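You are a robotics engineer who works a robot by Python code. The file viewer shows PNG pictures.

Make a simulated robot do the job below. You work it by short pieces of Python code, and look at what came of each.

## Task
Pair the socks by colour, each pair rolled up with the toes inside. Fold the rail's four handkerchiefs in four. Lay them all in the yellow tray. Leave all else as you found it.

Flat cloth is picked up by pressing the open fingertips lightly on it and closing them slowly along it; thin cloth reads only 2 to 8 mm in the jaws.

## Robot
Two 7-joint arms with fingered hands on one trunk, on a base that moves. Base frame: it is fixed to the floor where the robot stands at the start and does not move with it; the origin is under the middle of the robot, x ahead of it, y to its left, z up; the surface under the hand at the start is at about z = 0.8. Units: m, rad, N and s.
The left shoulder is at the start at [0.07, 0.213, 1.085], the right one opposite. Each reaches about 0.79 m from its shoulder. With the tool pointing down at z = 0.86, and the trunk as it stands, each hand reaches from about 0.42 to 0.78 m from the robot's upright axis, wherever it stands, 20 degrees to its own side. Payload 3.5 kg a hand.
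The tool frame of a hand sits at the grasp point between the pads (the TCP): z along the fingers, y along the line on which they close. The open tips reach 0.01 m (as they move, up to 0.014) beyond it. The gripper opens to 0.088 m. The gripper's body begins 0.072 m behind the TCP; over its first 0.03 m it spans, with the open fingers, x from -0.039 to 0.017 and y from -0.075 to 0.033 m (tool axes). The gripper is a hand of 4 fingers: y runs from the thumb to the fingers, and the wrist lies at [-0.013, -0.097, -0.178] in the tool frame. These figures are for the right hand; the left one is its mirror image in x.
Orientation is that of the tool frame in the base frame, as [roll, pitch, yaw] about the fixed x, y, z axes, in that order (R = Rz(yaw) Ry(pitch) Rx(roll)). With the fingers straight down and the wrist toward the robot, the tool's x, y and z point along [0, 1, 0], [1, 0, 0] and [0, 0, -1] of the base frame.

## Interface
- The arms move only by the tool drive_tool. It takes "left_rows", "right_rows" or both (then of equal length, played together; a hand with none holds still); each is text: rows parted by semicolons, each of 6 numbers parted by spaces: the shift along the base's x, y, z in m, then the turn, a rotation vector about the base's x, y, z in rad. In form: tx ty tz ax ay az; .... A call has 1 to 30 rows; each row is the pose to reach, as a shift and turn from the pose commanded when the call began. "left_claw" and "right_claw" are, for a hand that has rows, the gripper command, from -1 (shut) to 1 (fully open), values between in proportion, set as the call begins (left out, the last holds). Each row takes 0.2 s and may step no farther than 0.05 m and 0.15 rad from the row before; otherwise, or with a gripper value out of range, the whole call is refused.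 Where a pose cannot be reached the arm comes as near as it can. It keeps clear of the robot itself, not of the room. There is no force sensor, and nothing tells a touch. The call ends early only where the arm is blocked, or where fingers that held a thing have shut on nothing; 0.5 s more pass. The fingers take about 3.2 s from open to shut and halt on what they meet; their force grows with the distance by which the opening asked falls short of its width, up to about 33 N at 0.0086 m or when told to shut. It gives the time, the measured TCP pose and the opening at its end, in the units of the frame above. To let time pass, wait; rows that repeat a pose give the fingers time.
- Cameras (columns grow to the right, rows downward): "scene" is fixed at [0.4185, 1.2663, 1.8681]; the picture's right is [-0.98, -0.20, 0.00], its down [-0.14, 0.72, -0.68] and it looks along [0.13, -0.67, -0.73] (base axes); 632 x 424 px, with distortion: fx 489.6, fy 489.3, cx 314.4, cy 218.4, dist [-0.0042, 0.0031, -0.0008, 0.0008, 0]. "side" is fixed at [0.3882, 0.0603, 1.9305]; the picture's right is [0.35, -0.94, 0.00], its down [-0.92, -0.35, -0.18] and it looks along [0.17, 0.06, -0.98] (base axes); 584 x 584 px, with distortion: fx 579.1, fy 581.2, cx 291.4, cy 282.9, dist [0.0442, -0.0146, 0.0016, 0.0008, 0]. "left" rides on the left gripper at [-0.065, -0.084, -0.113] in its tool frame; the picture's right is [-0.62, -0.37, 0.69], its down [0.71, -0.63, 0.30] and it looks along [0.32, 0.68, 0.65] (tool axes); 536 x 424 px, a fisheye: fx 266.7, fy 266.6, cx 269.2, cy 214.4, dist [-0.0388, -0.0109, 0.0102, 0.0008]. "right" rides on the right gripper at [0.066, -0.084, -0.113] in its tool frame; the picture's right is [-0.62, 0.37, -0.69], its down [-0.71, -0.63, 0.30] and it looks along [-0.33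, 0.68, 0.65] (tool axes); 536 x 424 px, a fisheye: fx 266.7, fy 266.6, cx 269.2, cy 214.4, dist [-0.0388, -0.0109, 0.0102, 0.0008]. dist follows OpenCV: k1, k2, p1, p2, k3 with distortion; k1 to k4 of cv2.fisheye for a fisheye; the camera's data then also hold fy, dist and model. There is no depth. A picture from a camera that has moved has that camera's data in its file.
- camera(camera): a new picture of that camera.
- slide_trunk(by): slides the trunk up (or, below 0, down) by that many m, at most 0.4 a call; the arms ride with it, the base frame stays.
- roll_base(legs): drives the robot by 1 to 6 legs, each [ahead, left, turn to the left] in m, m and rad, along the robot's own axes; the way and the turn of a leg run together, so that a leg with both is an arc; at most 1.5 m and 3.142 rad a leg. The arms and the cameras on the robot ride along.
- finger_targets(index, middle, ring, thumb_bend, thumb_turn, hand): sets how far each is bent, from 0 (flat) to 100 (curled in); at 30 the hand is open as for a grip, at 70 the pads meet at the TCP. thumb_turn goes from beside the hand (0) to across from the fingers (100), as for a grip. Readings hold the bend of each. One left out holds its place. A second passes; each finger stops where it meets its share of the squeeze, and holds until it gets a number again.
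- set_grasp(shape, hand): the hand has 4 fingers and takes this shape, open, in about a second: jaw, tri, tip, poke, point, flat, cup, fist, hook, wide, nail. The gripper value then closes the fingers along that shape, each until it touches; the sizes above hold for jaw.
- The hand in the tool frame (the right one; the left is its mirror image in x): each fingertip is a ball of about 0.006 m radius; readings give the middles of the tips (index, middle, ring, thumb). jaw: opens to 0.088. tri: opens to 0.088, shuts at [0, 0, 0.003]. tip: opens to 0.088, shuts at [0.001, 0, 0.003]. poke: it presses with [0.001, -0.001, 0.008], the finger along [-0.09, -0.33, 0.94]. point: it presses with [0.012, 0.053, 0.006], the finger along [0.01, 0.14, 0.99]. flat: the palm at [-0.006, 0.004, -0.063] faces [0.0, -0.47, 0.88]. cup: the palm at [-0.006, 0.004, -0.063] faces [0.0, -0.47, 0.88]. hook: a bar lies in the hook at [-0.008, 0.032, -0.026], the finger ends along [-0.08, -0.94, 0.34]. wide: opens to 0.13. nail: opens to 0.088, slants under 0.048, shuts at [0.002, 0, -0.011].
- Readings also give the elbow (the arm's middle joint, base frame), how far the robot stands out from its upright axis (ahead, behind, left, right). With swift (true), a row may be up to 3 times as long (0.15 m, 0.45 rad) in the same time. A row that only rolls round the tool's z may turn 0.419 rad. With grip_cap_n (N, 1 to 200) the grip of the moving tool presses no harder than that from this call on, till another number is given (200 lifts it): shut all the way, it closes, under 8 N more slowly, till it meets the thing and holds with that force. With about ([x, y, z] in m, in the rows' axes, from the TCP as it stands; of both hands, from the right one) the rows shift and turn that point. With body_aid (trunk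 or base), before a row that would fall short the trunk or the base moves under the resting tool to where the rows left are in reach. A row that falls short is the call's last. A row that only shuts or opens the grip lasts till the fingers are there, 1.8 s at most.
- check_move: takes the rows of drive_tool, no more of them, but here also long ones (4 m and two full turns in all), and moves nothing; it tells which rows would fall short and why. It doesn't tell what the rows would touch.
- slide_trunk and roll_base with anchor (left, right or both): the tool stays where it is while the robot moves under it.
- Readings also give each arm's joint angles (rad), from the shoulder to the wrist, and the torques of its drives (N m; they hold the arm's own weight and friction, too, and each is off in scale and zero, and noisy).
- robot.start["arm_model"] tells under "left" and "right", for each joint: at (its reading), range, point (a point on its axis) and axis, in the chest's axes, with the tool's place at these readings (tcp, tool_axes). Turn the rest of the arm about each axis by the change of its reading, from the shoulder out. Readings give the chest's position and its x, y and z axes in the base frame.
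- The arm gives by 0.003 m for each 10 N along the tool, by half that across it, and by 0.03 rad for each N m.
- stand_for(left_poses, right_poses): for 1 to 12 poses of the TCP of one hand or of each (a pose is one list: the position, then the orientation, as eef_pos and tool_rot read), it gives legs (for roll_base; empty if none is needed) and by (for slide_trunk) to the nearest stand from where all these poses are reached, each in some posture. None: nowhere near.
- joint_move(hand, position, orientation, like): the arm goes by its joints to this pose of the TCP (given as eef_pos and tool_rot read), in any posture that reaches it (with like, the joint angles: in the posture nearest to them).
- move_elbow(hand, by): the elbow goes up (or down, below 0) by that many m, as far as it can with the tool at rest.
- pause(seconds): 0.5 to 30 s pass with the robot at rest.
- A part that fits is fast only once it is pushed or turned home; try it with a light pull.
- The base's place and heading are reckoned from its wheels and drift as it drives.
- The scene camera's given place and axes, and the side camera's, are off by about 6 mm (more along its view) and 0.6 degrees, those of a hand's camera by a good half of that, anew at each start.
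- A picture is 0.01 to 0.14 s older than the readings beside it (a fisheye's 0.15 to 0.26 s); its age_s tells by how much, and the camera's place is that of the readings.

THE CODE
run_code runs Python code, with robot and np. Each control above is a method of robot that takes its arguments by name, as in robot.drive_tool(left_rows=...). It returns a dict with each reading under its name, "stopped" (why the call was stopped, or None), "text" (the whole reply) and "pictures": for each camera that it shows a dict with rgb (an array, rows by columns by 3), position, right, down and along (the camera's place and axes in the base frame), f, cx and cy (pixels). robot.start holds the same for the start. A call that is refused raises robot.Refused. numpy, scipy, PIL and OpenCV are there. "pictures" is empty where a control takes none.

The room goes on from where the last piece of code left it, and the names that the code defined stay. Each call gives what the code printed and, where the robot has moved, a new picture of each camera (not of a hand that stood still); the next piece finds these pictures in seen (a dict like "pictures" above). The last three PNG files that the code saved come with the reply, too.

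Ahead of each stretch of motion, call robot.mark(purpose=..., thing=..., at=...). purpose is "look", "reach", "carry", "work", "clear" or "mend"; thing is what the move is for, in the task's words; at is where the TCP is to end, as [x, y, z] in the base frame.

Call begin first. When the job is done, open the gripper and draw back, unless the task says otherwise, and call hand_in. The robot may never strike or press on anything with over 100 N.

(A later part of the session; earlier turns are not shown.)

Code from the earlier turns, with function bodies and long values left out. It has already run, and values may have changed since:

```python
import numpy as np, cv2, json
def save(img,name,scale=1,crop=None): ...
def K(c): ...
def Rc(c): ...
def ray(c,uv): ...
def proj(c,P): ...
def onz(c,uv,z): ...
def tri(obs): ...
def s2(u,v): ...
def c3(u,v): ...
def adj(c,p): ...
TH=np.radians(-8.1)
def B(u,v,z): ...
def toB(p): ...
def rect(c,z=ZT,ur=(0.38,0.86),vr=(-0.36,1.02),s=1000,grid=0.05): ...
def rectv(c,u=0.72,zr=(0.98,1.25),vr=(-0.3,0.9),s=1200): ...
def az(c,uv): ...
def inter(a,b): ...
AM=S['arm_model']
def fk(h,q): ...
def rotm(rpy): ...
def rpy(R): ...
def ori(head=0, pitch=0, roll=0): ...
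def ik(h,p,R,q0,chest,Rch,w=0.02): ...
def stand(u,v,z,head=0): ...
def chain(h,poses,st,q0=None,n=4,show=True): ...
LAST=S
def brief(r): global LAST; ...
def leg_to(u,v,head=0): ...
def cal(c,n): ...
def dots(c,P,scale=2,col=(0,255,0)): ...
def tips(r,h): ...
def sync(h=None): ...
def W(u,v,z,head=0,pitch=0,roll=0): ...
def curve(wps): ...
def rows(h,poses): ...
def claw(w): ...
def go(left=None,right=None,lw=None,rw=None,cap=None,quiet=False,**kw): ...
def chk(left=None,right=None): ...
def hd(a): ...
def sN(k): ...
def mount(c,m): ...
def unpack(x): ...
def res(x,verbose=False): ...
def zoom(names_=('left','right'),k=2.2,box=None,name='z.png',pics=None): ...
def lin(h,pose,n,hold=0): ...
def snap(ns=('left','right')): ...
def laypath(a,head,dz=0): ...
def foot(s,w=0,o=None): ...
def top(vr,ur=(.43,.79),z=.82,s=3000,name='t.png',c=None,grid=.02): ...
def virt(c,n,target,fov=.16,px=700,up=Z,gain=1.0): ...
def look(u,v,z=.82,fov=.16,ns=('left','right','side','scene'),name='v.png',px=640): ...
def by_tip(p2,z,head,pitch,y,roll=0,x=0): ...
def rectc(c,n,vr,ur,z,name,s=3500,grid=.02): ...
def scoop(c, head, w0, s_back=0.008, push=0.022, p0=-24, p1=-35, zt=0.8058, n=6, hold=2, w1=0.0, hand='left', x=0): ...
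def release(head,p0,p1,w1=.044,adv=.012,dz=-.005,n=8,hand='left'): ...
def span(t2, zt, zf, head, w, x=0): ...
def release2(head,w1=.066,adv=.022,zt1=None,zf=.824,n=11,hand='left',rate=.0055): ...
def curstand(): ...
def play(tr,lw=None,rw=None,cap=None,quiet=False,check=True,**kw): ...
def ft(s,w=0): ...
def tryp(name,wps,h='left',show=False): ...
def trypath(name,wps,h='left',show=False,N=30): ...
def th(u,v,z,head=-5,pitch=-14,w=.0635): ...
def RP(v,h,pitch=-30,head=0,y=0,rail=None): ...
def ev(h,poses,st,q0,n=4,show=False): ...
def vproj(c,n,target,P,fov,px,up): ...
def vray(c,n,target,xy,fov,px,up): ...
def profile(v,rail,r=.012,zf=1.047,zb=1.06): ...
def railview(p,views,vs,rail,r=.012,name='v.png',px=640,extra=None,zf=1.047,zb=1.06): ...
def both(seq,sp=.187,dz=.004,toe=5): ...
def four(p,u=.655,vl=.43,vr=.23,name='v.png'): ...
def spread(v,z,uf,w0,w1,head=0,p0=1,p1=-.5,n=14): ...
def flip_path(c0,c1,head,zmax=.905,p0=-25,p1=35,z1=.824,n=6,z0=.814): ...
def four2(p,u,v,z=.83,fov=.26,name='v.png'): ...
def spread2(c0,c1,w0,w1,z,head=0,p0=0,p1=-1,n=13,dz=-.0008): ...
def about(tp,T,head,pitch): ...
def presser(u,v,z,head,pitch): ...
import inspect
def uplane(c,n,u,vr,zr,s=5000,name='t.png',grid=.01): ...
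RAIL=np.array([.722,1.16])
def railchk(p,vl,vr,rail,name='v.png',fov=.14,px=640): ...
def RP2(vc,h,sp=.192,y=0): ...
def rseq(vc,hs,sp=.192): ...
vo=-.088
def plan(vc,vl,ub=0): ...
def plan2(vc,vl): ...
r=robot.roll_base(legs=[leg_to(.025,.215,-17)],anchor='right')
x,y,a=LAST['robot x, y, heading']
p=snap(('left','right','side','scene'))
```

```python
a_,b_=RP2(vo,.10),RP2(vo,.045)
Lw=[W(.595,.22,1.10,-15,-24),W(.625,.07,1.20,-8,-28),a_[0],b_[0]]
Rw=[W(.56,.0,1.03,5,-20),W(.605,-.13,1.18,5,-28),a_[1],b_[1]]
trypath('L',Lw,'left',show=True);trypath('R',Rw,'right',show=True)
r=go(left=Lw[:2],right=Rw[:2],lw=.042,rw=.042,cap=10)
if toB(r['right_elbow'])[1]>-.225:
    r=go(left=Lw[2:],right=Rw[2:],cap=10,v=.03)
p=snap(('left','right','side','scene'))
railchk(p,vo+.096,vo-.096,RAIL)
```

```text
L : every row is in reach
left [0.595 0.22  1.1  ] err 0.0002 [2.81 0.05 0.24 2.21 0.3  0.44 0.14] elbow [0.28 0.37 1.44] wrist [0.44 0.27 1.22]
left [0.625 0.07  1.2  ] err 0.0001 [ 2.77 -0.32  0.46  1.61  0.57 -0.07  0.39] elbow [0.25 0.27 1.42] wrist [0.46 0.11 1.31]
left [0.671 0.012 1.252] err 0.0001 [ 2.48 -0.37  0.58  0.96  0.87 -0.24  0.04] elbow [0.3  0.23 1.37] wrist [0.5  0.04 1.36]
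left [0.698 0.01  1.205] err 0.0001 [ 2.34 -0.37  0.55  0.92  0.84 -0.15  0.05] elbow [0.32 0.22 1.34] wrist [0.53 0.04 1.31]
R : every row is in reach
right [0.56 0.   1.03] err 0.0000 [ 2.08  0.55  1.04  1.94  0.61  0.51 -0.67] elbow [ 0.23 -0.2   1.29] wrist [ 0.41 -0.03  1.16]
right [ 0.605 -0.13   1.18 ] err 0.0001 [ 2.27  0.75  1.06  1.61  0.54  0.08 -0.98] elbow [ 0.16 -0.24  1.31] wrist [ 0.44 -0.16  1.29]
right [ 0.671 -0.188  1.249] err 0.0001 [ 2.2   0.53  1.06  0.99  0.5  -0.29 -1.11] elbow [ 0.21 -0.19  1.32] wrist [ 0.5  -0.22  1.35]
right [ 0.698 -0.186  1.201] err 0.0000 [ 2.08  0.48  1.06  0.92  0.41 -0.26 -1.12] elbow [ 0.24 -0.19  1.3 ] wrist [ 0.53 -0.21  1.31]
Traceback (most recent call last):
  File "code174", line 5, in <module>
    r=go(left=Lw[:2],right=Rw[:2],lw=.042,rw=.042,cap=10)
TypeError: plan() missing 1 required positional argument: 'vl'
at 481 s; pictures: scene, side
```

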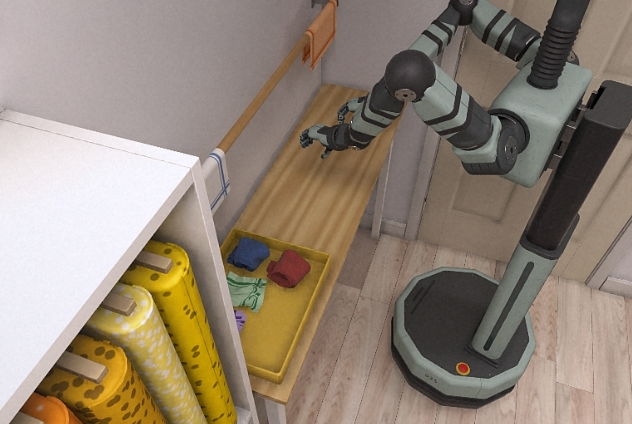

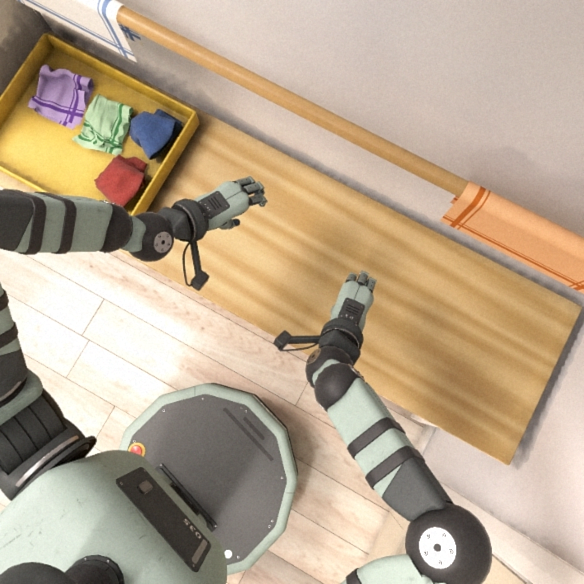

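```python
import dis,linecache
dis.dis(go)
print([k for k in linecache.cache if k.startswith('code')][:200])
import gc,types
c=[o for o in gc.get_objects() if isinstance(o,types.FunctionType) and o.__name__=='plan']
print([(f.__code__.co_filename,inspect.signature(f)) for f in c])
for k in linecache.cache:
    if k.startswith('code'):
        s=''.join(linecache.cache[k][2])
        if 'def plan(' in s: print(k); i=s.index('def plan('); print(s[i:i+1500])
```

```text
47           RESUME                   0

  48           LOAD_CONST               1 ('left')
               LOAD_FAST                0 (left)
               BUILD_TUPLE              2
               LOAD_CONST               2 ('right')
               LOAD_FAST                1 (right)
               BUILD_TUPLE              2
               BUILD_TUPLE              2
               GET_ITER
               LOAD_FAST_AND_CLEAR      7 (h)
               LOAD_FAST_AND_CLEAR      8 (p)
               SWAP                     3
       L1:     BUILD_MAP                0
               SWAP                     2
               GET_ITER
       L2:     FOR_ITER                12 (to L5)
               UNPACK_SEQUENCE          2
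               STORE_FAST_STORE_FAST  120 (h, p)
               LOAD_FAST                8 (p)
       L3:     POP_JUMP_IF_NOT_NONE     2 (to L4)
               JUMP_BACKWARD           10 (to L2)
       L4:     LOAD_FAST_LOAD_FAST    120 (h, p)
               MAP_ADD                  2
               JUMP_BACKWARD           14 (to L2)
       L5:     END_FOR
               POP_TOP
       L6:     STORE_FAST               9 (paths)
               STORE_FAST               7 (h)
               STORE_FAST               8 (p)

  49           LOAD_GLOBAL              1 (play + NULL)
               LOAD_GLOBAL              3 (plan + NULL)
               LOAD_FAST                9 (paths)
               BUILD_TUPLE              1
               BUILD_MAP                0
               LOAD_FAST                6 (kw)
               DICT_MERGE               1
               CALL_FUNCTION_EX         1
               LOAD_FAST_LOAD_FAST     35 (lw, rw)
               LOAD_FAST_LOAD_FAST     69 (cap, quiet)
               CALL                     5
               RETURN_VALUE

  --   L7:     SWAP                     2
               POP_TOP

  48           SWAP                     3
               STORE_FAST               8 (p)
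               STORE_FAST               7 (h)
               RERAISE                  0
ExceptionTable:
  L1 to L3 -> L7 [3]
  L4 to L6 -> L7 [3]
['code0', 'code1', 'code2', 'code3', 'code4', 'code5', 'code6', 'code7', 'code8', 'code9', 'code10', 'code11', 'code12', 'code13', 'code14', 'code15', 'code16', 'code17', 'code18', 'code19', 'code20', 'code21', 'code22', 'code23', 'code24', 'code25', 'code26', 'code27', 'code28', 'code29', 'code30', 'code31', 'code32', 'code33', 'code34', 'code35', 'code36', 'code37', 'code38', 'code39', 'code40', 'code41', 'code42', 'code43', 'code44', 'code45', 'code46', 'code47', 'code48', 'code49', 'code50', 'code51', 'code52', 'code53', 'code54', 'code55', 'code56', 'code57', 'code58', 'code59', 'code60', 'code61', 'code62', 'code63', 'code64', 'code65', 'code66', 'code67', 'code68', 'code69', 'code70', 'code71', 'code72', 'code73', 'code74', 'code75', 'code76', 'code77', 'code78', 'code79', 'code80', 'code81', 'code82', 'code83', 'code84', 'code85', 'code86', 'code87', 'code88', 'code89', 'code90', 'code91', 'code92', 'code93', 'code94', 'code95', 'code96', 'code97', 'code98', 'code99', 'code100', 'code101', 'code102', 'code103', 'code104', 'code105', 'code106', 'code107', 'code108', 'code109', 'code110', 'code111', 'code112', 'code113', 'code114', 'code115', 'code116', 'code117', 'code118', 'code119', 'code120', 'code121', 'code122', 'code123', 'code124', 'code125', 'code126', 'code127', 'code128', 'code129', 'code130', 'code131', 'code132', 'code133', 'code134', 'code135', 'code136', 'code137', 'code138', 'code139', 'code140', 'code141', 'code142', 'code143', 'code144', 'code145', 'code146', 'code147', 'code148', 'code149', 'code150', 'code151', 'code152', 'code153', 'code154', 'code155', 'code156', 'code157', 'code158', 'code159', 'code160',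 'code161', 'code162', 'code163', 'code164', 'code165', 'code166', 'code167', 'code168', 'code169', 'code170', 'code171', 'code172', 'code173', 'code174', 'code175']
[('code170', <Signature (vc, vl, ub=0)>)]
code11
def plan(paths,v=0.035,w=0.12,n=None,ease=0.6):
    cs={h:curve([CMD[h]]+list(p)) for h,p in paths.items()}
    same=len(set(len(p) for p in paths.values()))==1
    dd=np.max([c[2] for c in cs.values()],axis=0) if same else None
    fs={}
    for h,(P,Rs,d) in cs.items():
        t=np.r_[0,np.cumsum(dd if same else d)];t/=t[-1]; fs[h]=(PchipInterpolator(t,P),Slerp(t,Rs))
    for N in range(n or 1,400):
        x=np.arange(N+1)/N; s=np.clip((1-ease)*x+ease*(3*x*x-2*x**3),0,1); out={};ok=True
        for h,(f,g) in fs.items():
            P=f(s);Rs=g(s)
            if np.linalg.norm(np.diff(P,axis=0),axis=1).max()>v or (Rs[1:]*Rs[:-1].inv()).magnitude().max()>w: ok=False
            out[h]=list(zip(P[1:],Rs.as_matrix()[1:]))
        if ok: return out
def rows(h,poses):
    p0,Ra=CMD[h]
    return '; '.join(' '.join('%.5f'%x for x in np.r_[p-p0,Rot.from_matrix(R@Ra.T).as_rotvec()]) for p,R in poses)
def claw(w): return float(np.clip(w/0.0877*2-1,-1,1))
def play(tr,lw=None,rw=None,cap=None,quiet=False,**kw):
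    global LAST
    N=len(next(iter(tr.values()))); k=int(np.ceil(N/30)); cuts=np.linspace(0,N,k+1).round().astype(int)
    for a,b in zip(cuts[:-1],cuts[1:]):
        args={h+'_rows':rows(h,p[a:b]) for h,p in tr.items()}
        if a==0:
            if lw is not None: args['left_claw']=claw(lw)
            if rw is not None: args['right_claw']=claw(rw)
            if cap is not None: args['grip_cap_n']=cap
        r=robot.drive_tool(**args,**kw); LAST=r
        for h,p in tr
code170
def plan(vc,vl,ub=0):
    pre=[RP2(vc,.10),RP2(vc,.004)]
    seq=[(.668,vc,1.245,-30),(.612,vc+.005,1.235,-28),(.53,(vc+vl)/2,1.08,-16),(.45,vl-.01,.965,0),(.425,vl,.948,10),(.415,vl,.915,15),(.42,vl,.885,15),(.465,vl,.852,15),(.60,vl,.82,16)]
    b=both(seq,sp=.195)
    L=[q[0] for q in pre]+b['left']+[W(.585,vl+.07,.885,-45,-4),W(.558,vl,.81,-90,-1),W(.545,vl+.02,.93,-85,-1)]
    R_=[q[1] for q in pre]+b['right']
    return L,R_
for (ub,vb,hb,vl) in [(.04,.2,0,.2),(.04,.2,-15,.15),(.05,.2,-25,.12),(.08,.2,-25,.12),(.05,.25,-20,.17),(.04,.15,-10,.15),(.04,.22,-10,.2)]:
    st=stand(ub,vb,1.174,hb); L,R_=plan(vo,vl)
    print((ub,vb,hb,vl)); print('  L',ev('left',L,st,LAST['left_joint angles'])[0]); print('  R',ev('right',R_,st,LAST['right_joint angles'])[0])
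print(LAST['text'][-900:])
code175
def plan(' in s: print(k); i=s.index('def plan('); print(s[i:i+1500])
at 481 s; pictures: none, as the robot has not moved
```

```python
plan_o=plan
s=''.join(linecache.cache['code11'][2]); exec(s[s.index('def plan('):s.index('def rows(')])
Lw=[W(.60,.24,1.10,-15,-24),W(.63,.09,1.20,-8,-28),a_[0],b_[0]]
Rw=[W(.575,.03,1.04,5,-20),W(.625,-.10,1.19,5,-28),a_[1],b_[1]]
trypath('R',Rw,'right',show=True)
r=go(left=Lw,right=Rw,lw=.042,rw=.042,cap=10)
p=snap(('left','right','side','scene'))
railchk(p,vo+.096,vo-.096,RAIL)
```

```text
R : every row is in reach
right [0.575 0.03  1.04 ] err 0.0000 [ 2.08  0.44  1.09  1.87  0.67  0.49 -0.6 ] elbow [ 0.25 -0.18  1.3 ] wrist [0.42 0.   1.17]
right [ 0.625 -0.1    1.19 ] err 0.0001 [ 2.24  0.65  1.11  1.54  0.57  0.09 -0.94] elbow [ 0.19 -0.22  1.32] wrist [ 0.46 -0.13  1.3 ]
right [ 0.671 -0.188  1.249] err 0.0002 [ 2.2   0.53  1.07  0.98  0.51 -0.29 -1.13] elbow [ 0.21 -0.19  1.32] wrist [ 0.5  -0.22  1.35]
right [ 0.698 -0.186  1.201] err 0.0000 [ 2.08  0.48  1.07  0.91  0.42 -0.26 -1.14] elbow [ 0.24 -0.19  1.29] wrist [ 0.53 -0.21  1.31]
t 488.3 stopped None
  left uvz [0.6982 0.0091 1.2045] head/pitch/roll [ -5.1 -30.1   0.1] w 0.0426 q [ 2.21 -0.23  1.01  0.82  1.09  0.19 -0.3 ] elb [0.36 0.24 1.33]
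  right uvz [ 0.6978 -0.1864  1.2016] head/pitch/roll [  5.2 -30.    0. ] w 0.0413 q [ 2.1   0.49  1.03  0.95  0.4  -0.26 -1.1 ] elb [ 0.23 -0.19  1.3 ]
  lag left [ 0.1 -1.  -0.1] mm [ 0.  -0.1 -0.1] tips [ 26.3   2.9  26.8   3.3  27.2  -0.3 -27.    2.8] bend [51.0, 51.0, 51.0, 51.0, 100.0]
  lag right [-0.3 -0.3  0.5] mm [-0.   0.   0.2] tips [ 25.9   4.8  26.6   3.7  27.7  -0.3 -28.3   3. ] bend [51.0, 51.0, 51.0, 51.0, 100.0]
at 488 s; pictures: scene, right, left, side, v.png
```

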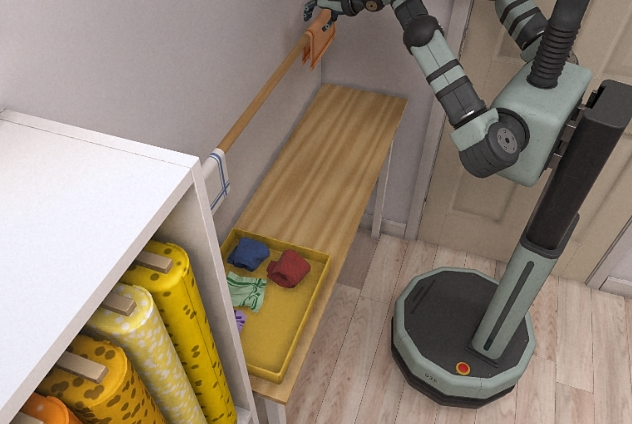

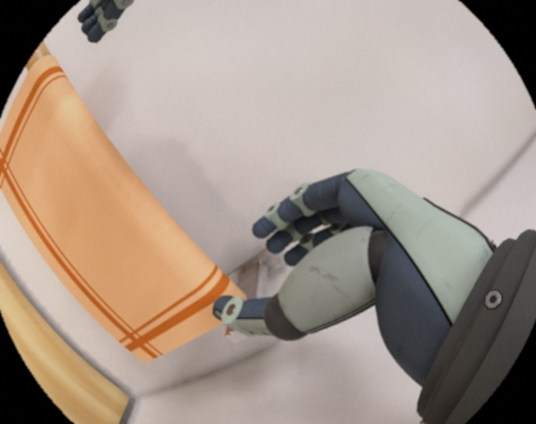

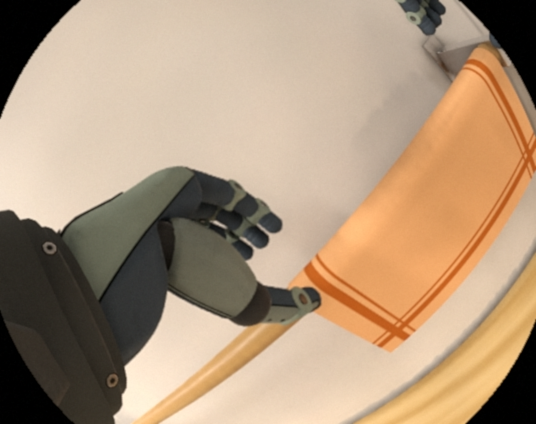

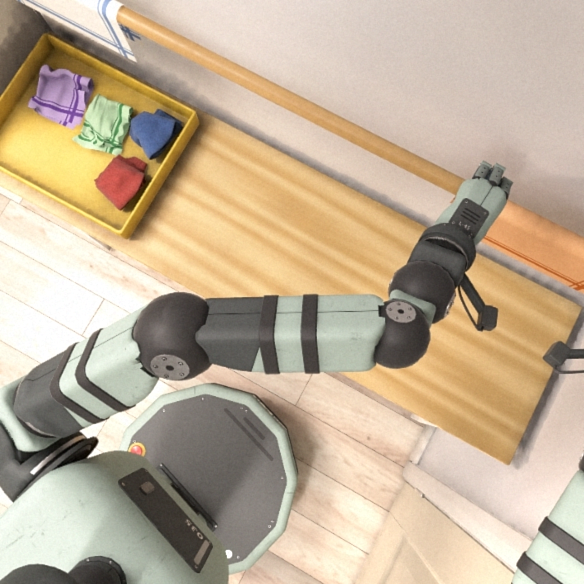

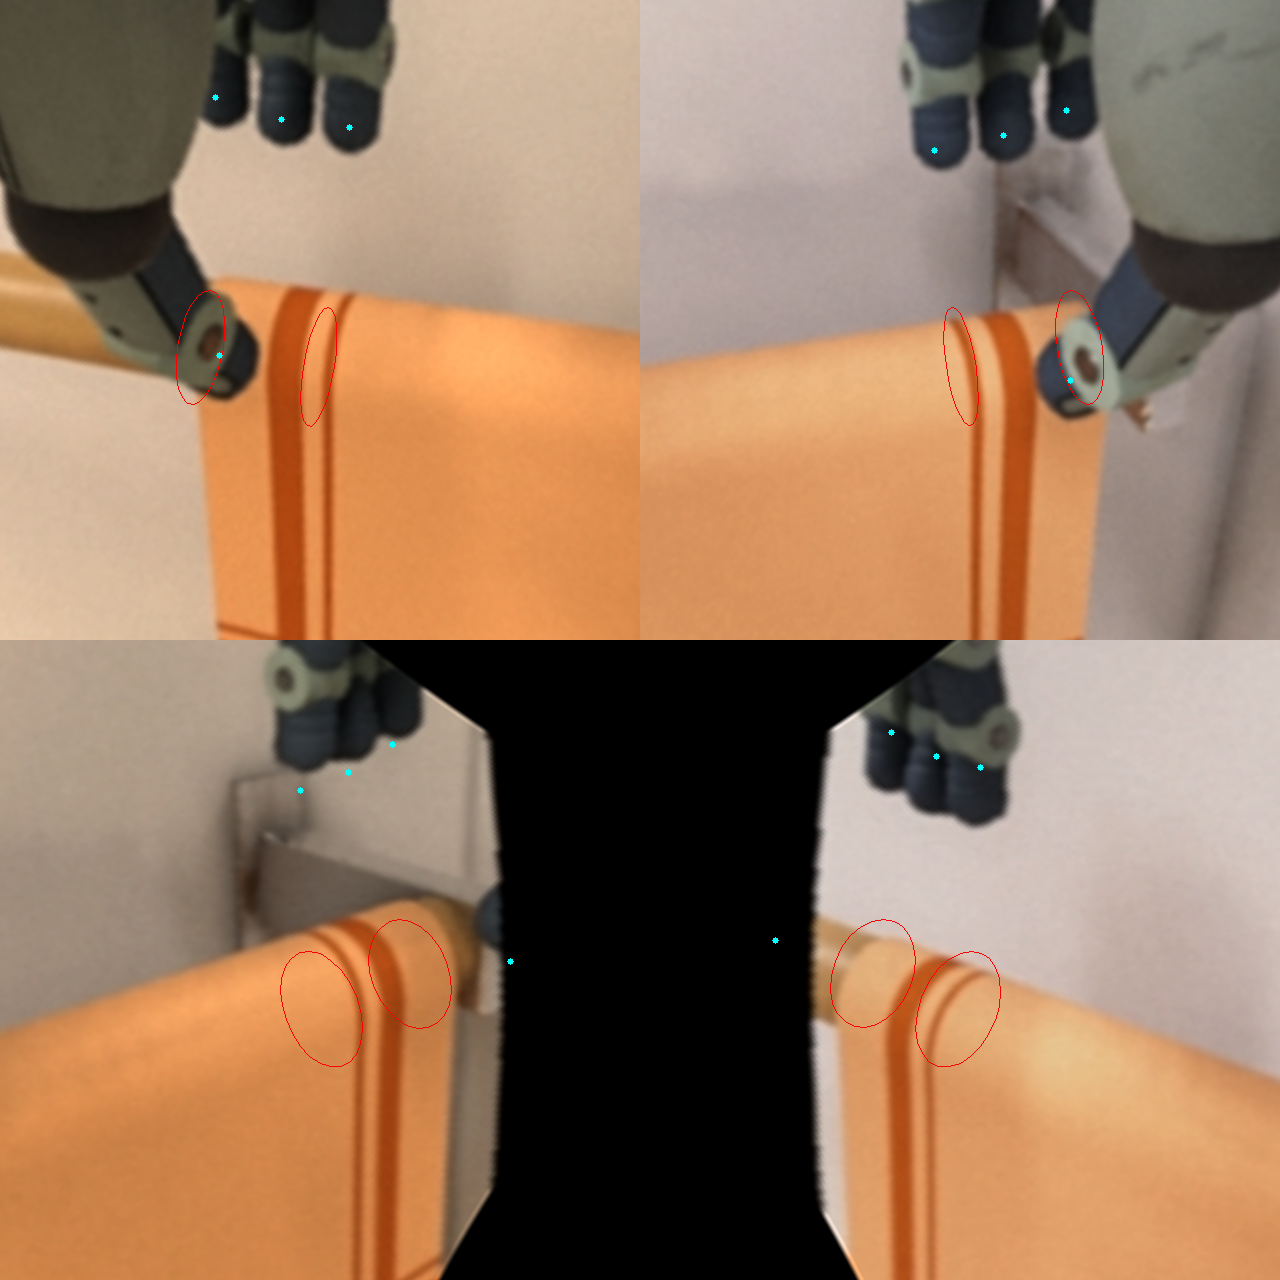

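```python
vo=-.0895
r=play(rseq(vo,[.033,.02,.009,.004]),cap=5,quiet=True)
robot.mark(purpose='work',thing='orange handkerchief',at=RP2(vo,.016)[0][0].tolist())
r=play(rseq(vo,[.0035]*6+[.006,.008,.010,.012,.014,.015,.016]),lw=0,rw=0,cap=5)
robot.mark(purpose='carry',thing='orange handkerchief',at=W(.60,.21,.824)[0].tolist())
r=play(rseq(vo,[.016,.017,.018,.020,.026,.034],sp=.191),cap=10)
p=snap(('left','right','side','scene'))
railchk(p,vo+.096,vo-.096,RAIL)
```

```text
t 494.1 stopped None
  left uvz [0.7124 0.0061 1.1792] head/pitch/roll [ -5.1 -30.1   0.1] w 0.0088 q [ 2.14 -0.24  0.97  0.78  1.04  0.2  -0.3 ] elb [0.36 0.24 1.31]
  right uvz [ 0.7126 -0.1876  1.1758] head/pitch/roll [  5.2 -30.    0. ] w 0.0 q [ 2.04  0.45  1.02  0.88  0.34 -0.26 -1.1 ] elb [ 0.25 -0.18  1.28]
  lag left [-0.1 -1.2 -0.3] mm [ 0.  -0.1 -0.1] tips [ 7.9  3.2 10.2  3.2  9.6  0.5 -5.7  1.6] bend [70.0, 66.0, 67.0, 66.0, 100.0]
  lag right [ 0.1 -1.2 -0.2] mm [-0.   0.   0.2] tips [ 2.8  2.1  5.2  3.4  3.4  0.7 -9.2  2.2] bend [70.0, 70.0, 71.0, 68.0, 100.0]
t 495.9 stopped None
  left uvz [0.7035 0.0067 1.1948] head/pitch/roll [ -5.1 -30.1   0.1] w 0.0059 q [ 2.18 -0.24  0.98  0.8   1.07  0.18 -0.3 ] elb [0.36 0.24 1.32]
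  right uvz [ 0.7034 -0.1882  1.1916] head/pitch/roll [  5.1 -30.    0. ] w 0.0 q [ 2.08  0.47  1.02  0.92  0.37 -0.26 -1.09] elb [ 0.24 -0.19  1.29]
  lag left [-0.1 -0.9 -0.2] mm [ 0.  -0.1 -0.1] tips [ 7.1  2.8  5.6  2.4  9.6  0.5 -4.2  0.4] bend [70.0, 71.0, 67.0, 67.0, 100.0]
  lag right [-0.1 -1.6  0.1] mm [-0.   0.   0.1] tips [ 0.7  2.5  0.5  3.1  0.  -1.1 -7.3  1.8] bend [70.0, 71.0, 72.0, 69.0, 100.0]
at 496 s; pictures: scene, right, left, side, v.png
```

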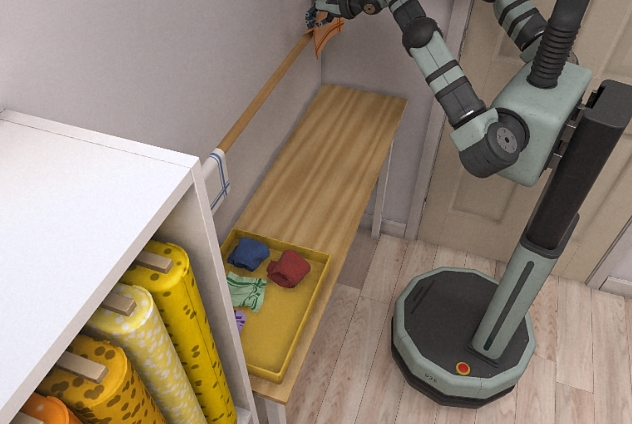

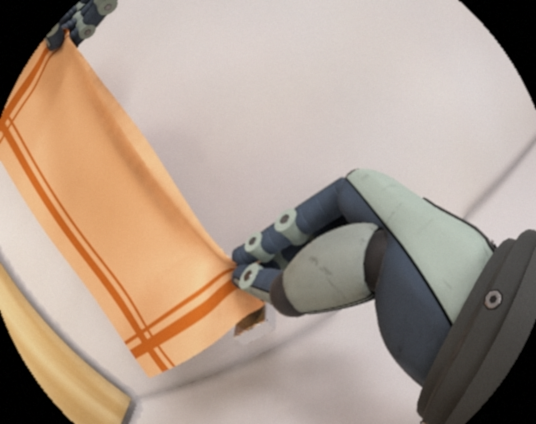

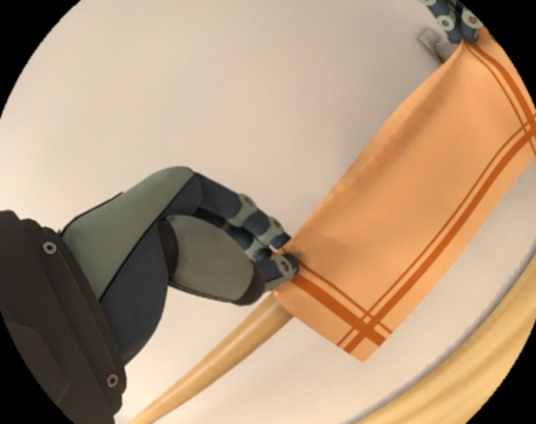

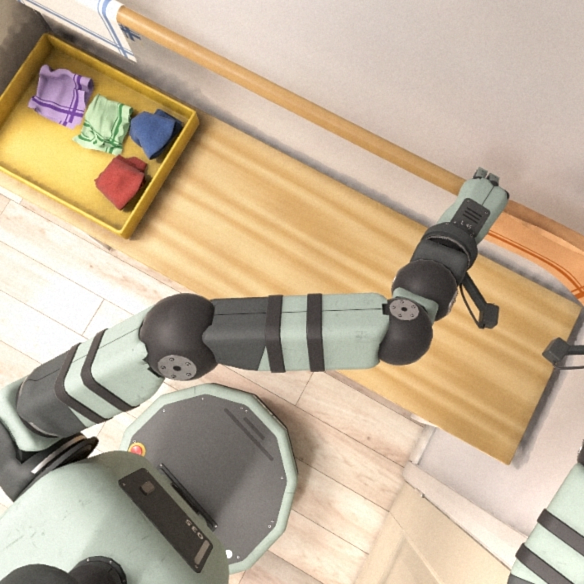

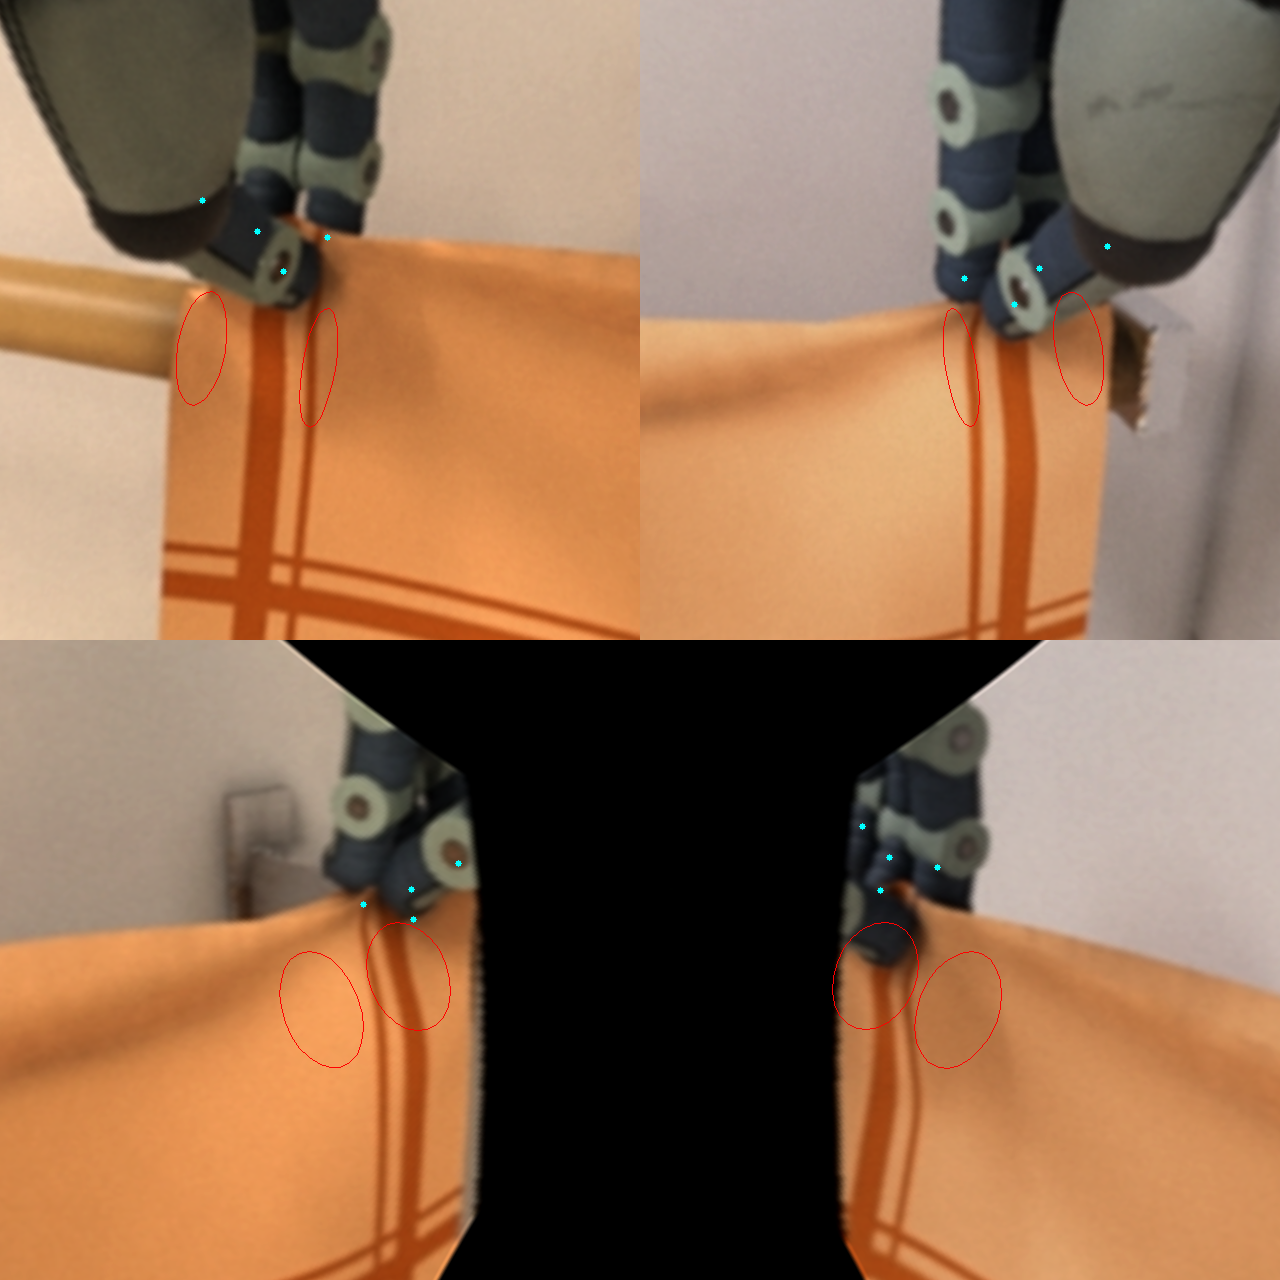

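```python
vl=.115
seq=[(.670,vo+.008,1.245,-30,.191),(.615,vo+.06,1.235,-28,.191),(.535,.07,1.08,-16,.192),(.455,vl,.975,2,.193),(.425,vl,.945,11,.194),(.415,vl,.912,15,.195),(.42,vl,.885,15,.195)]
b=both(seq)
trypath('L',b['left'],'left');trypath('R',b['right'],'right',show=True)
r=go(**b,cap=10,v=.028)
p=snap(('left','right','side','scene'))
four2(p,.42,vl,.84,.34)
```

```text
L : every row is in reach
R : every row is in reach
right [ 0.67  -0.177  1.243] err 0.0002 [ 2.23  0.53  1.02  1.06  0.47 -0.25 -1.06] elbow [ 0.21 -0.2   1.32] wrist [ 0.5  -0.2   1.35]
right [ 0.615 -0.125  1.233] err 0.0000 [ 2.35  0.65  1.06  1.47  0.59 -0.05 -0.94] elbow [ 0.17 -0.22  1.34] wrist [ 0.45 -0.15  1.34]
right [ 0.535 -0.026  1.078] err 0.0000 [ 2.27  0.61  1.03  1.98  0.72  0.3  -0.61] elbow [ 0.19 -0.21  1.33] wrist [ 0.39 -0.05  1.22]
right [0.455 0.018 0.973] err 0.0000 [ 2.17  0.45  1.01  2.12  0.86  0.26 -0.35] elbow [ 0.23 -0.18  1.32] wrist [ 0.37 -0.    1.15]
right [0.425 0.018 0.943] err 0.0002 [ 2.13  0.42  0.99  2.12  0.89  0.16 -0.32] elbow [ 0.24 -0.18  1.31] wrist [0.36 0.   1.14]
right [0.415 0.018 0.91 ] err 0.0001 [ 2.05  0.39  0.95  2.08  0.87  0.17 -0.34] elbow [ 0.26 -0.17  1.29] wrist [0.37 0.   1.11]
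right [0.42  0.018 0.883] err 0.0001 [ 1.98  0.37  0.92  2.03  0.83  0.22 -0.38] elbow [ 0.27 -0.17  1.27] wrist [0.37 0.   1.08]
t 504.9 stopped None
  left uvz [0.4195 0.2121 0.8876] head/pitch/roll [-4.9 15.1  0.1] w 0.0058 q [2.11 0.25 0.85 2.3  1.01 0.28 0.54] elb [0.42 0.37 1.31]
  right uvz [0.4195 0.0168 0.8837] head/pitch/roll [ 5.  14.7  0.1] w 0.0 q [ 1.96  0.4   0.96  2.05  0.87  0.24 -0.39] elb [ 0.26 -0.17  1.26]
  lag left [-0.5 -0.4  0.6] mm [0.1 0.1 0.1] tips [ 7.1  2.8  5.6  2.4  9.6  0.5 -4.6  1.3] bend [70.0, 71.0, 67.0, 68.0, 100.0]
  lag right [-0.5 -0.7  0.7] mm [ 0.1 -0.3 -0. ] tips [ 1.   2.9  1.7  2.5  0.  -1.1 -5.9  2. ] bend [70.0, 71.0, 72.0, 69.0, 100.0]
at 505 s; pictures: scene, right, left, side, v.png
```

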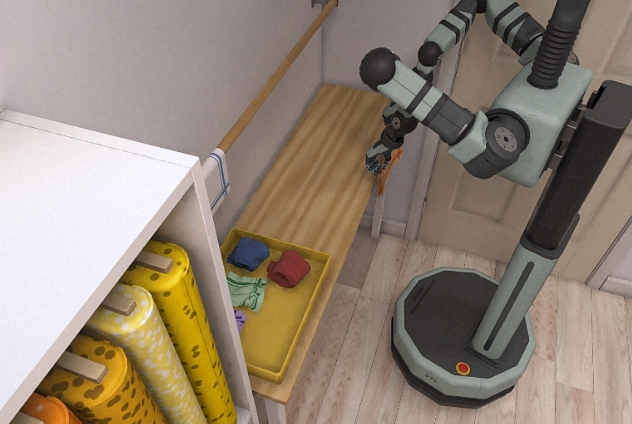

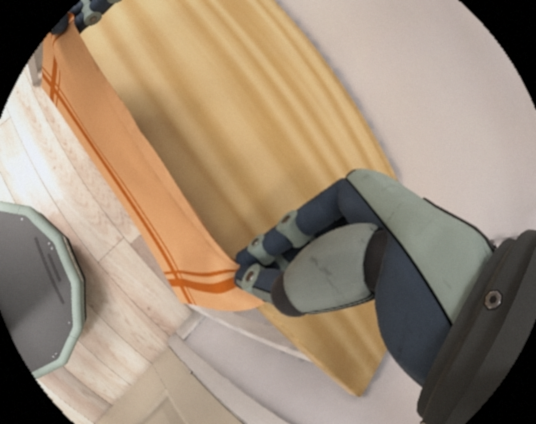

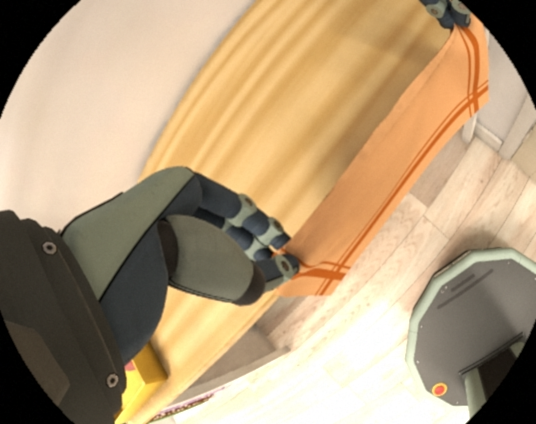

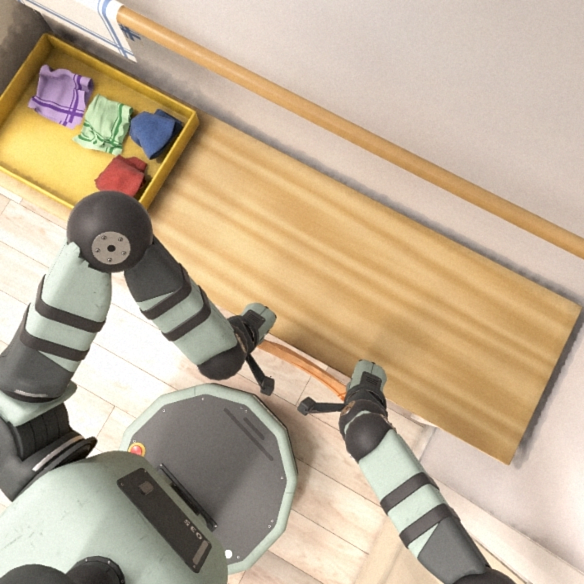

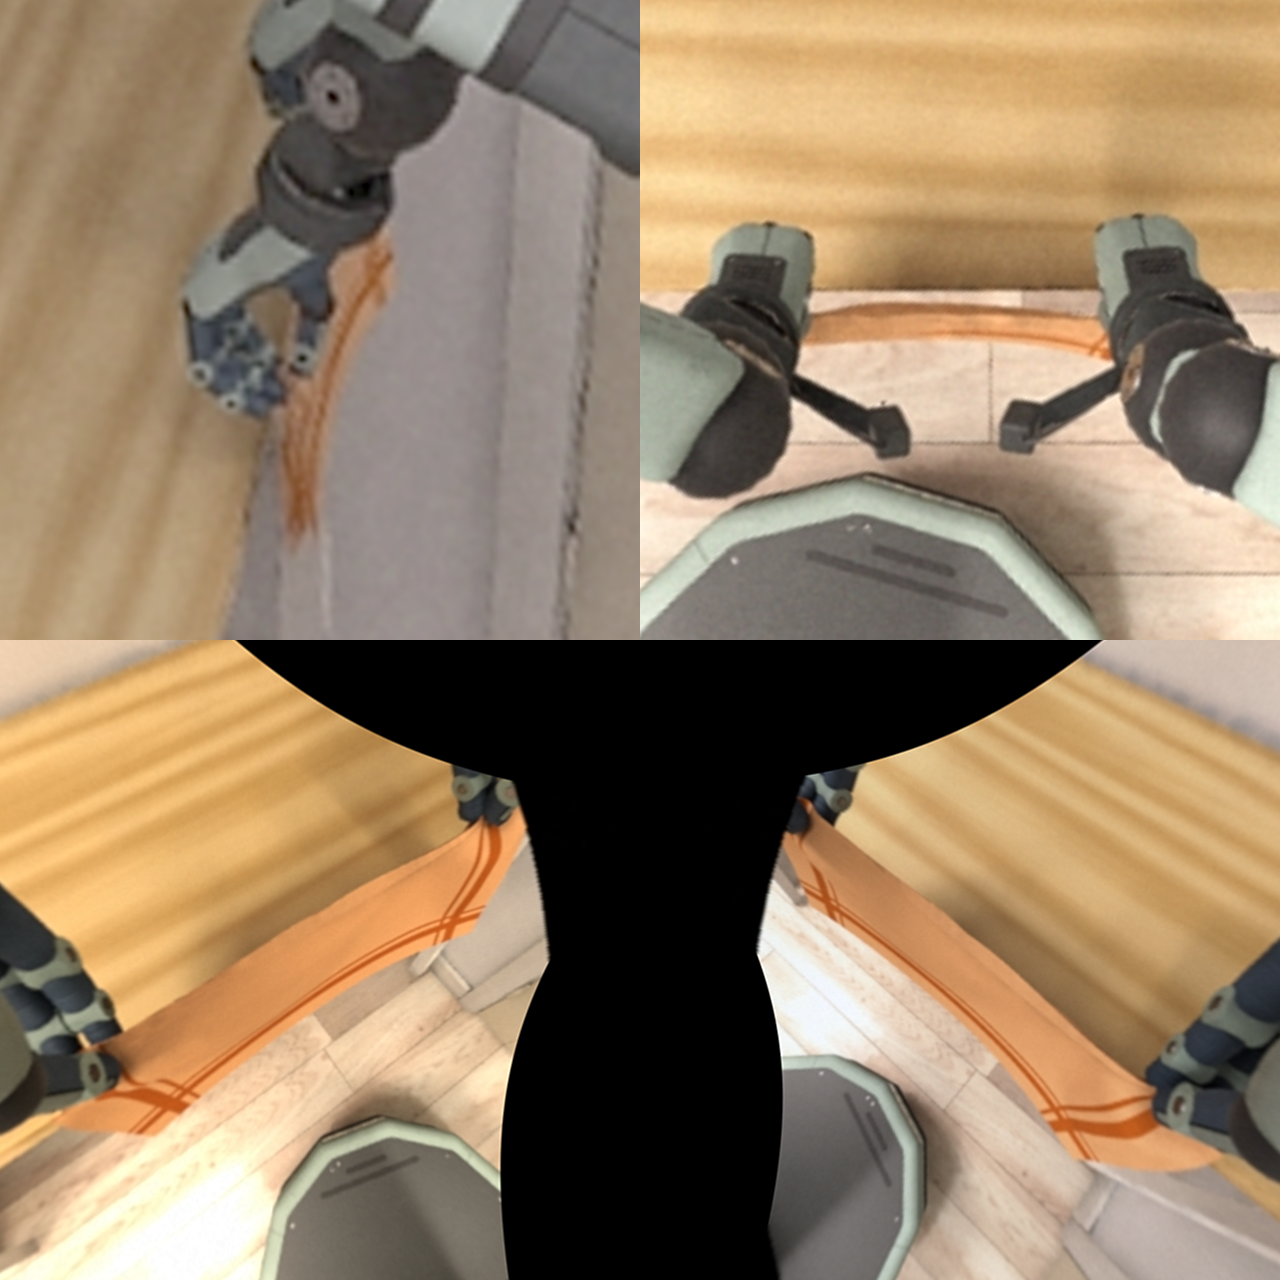

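```python
seq=[(.465,vl,.852,15,.196),(.53,vl,.83,16,.196),(.60,vl,.820,16,.196)]
b=both(seq)
trypath('L',b['left'],'left');trypath('R',b['right'],'right')
r=go(**b,cap=10,v=.02)
p=snap(('left','right','side','scene'))
four2(p,.54,vl,.81,.30)
top((vl-.2,vl+.2),(.45,.67),z=.803,s=2800,name='t.png',c=p['side']);
```

```text
L : every row is in reach
R : every row is in reach
t 508.8 stopped None
  left uvz [0.5997 0.2121 0.8222] head/pitch/roll [-5.  15.9  0.2] w 0.0058 q [ 1.85  0.29  0.68  1.52  0.73  0.06 -0.13] elb [0.45 0.38 1.23]
  right uvz [0.5987 0.0161 0.818 ] head/pitch/roll [ 5.  15.7  0.1] w 0.0 q [ 1.64 -0.03  0.83  0.93  0.69 -0.22 -0.77] elb [ 0.33 -0.06  1.18]
  lag left [-0.3 -0.9  0.2] mm [ 0.2 -0.1  0. ] tips [ 7.1  2.8  5.6  2.4  9.6  0.5 -4.6  1.3] bend [70.0, 71.0, 67.0, 68.0, 100.0]
  lag right [-1.3 -0.9  0. ] mm [ 0.1 -0.3 -0. ] tips [ 1.   2.9  1.7  2.5  0.  -1.1 -5.9  2. ] bend [70.0, 71.0, 72.0, 69.0, 100.0]
at 509 s; pictures: scene, right, left, side, v.png, t.png
```

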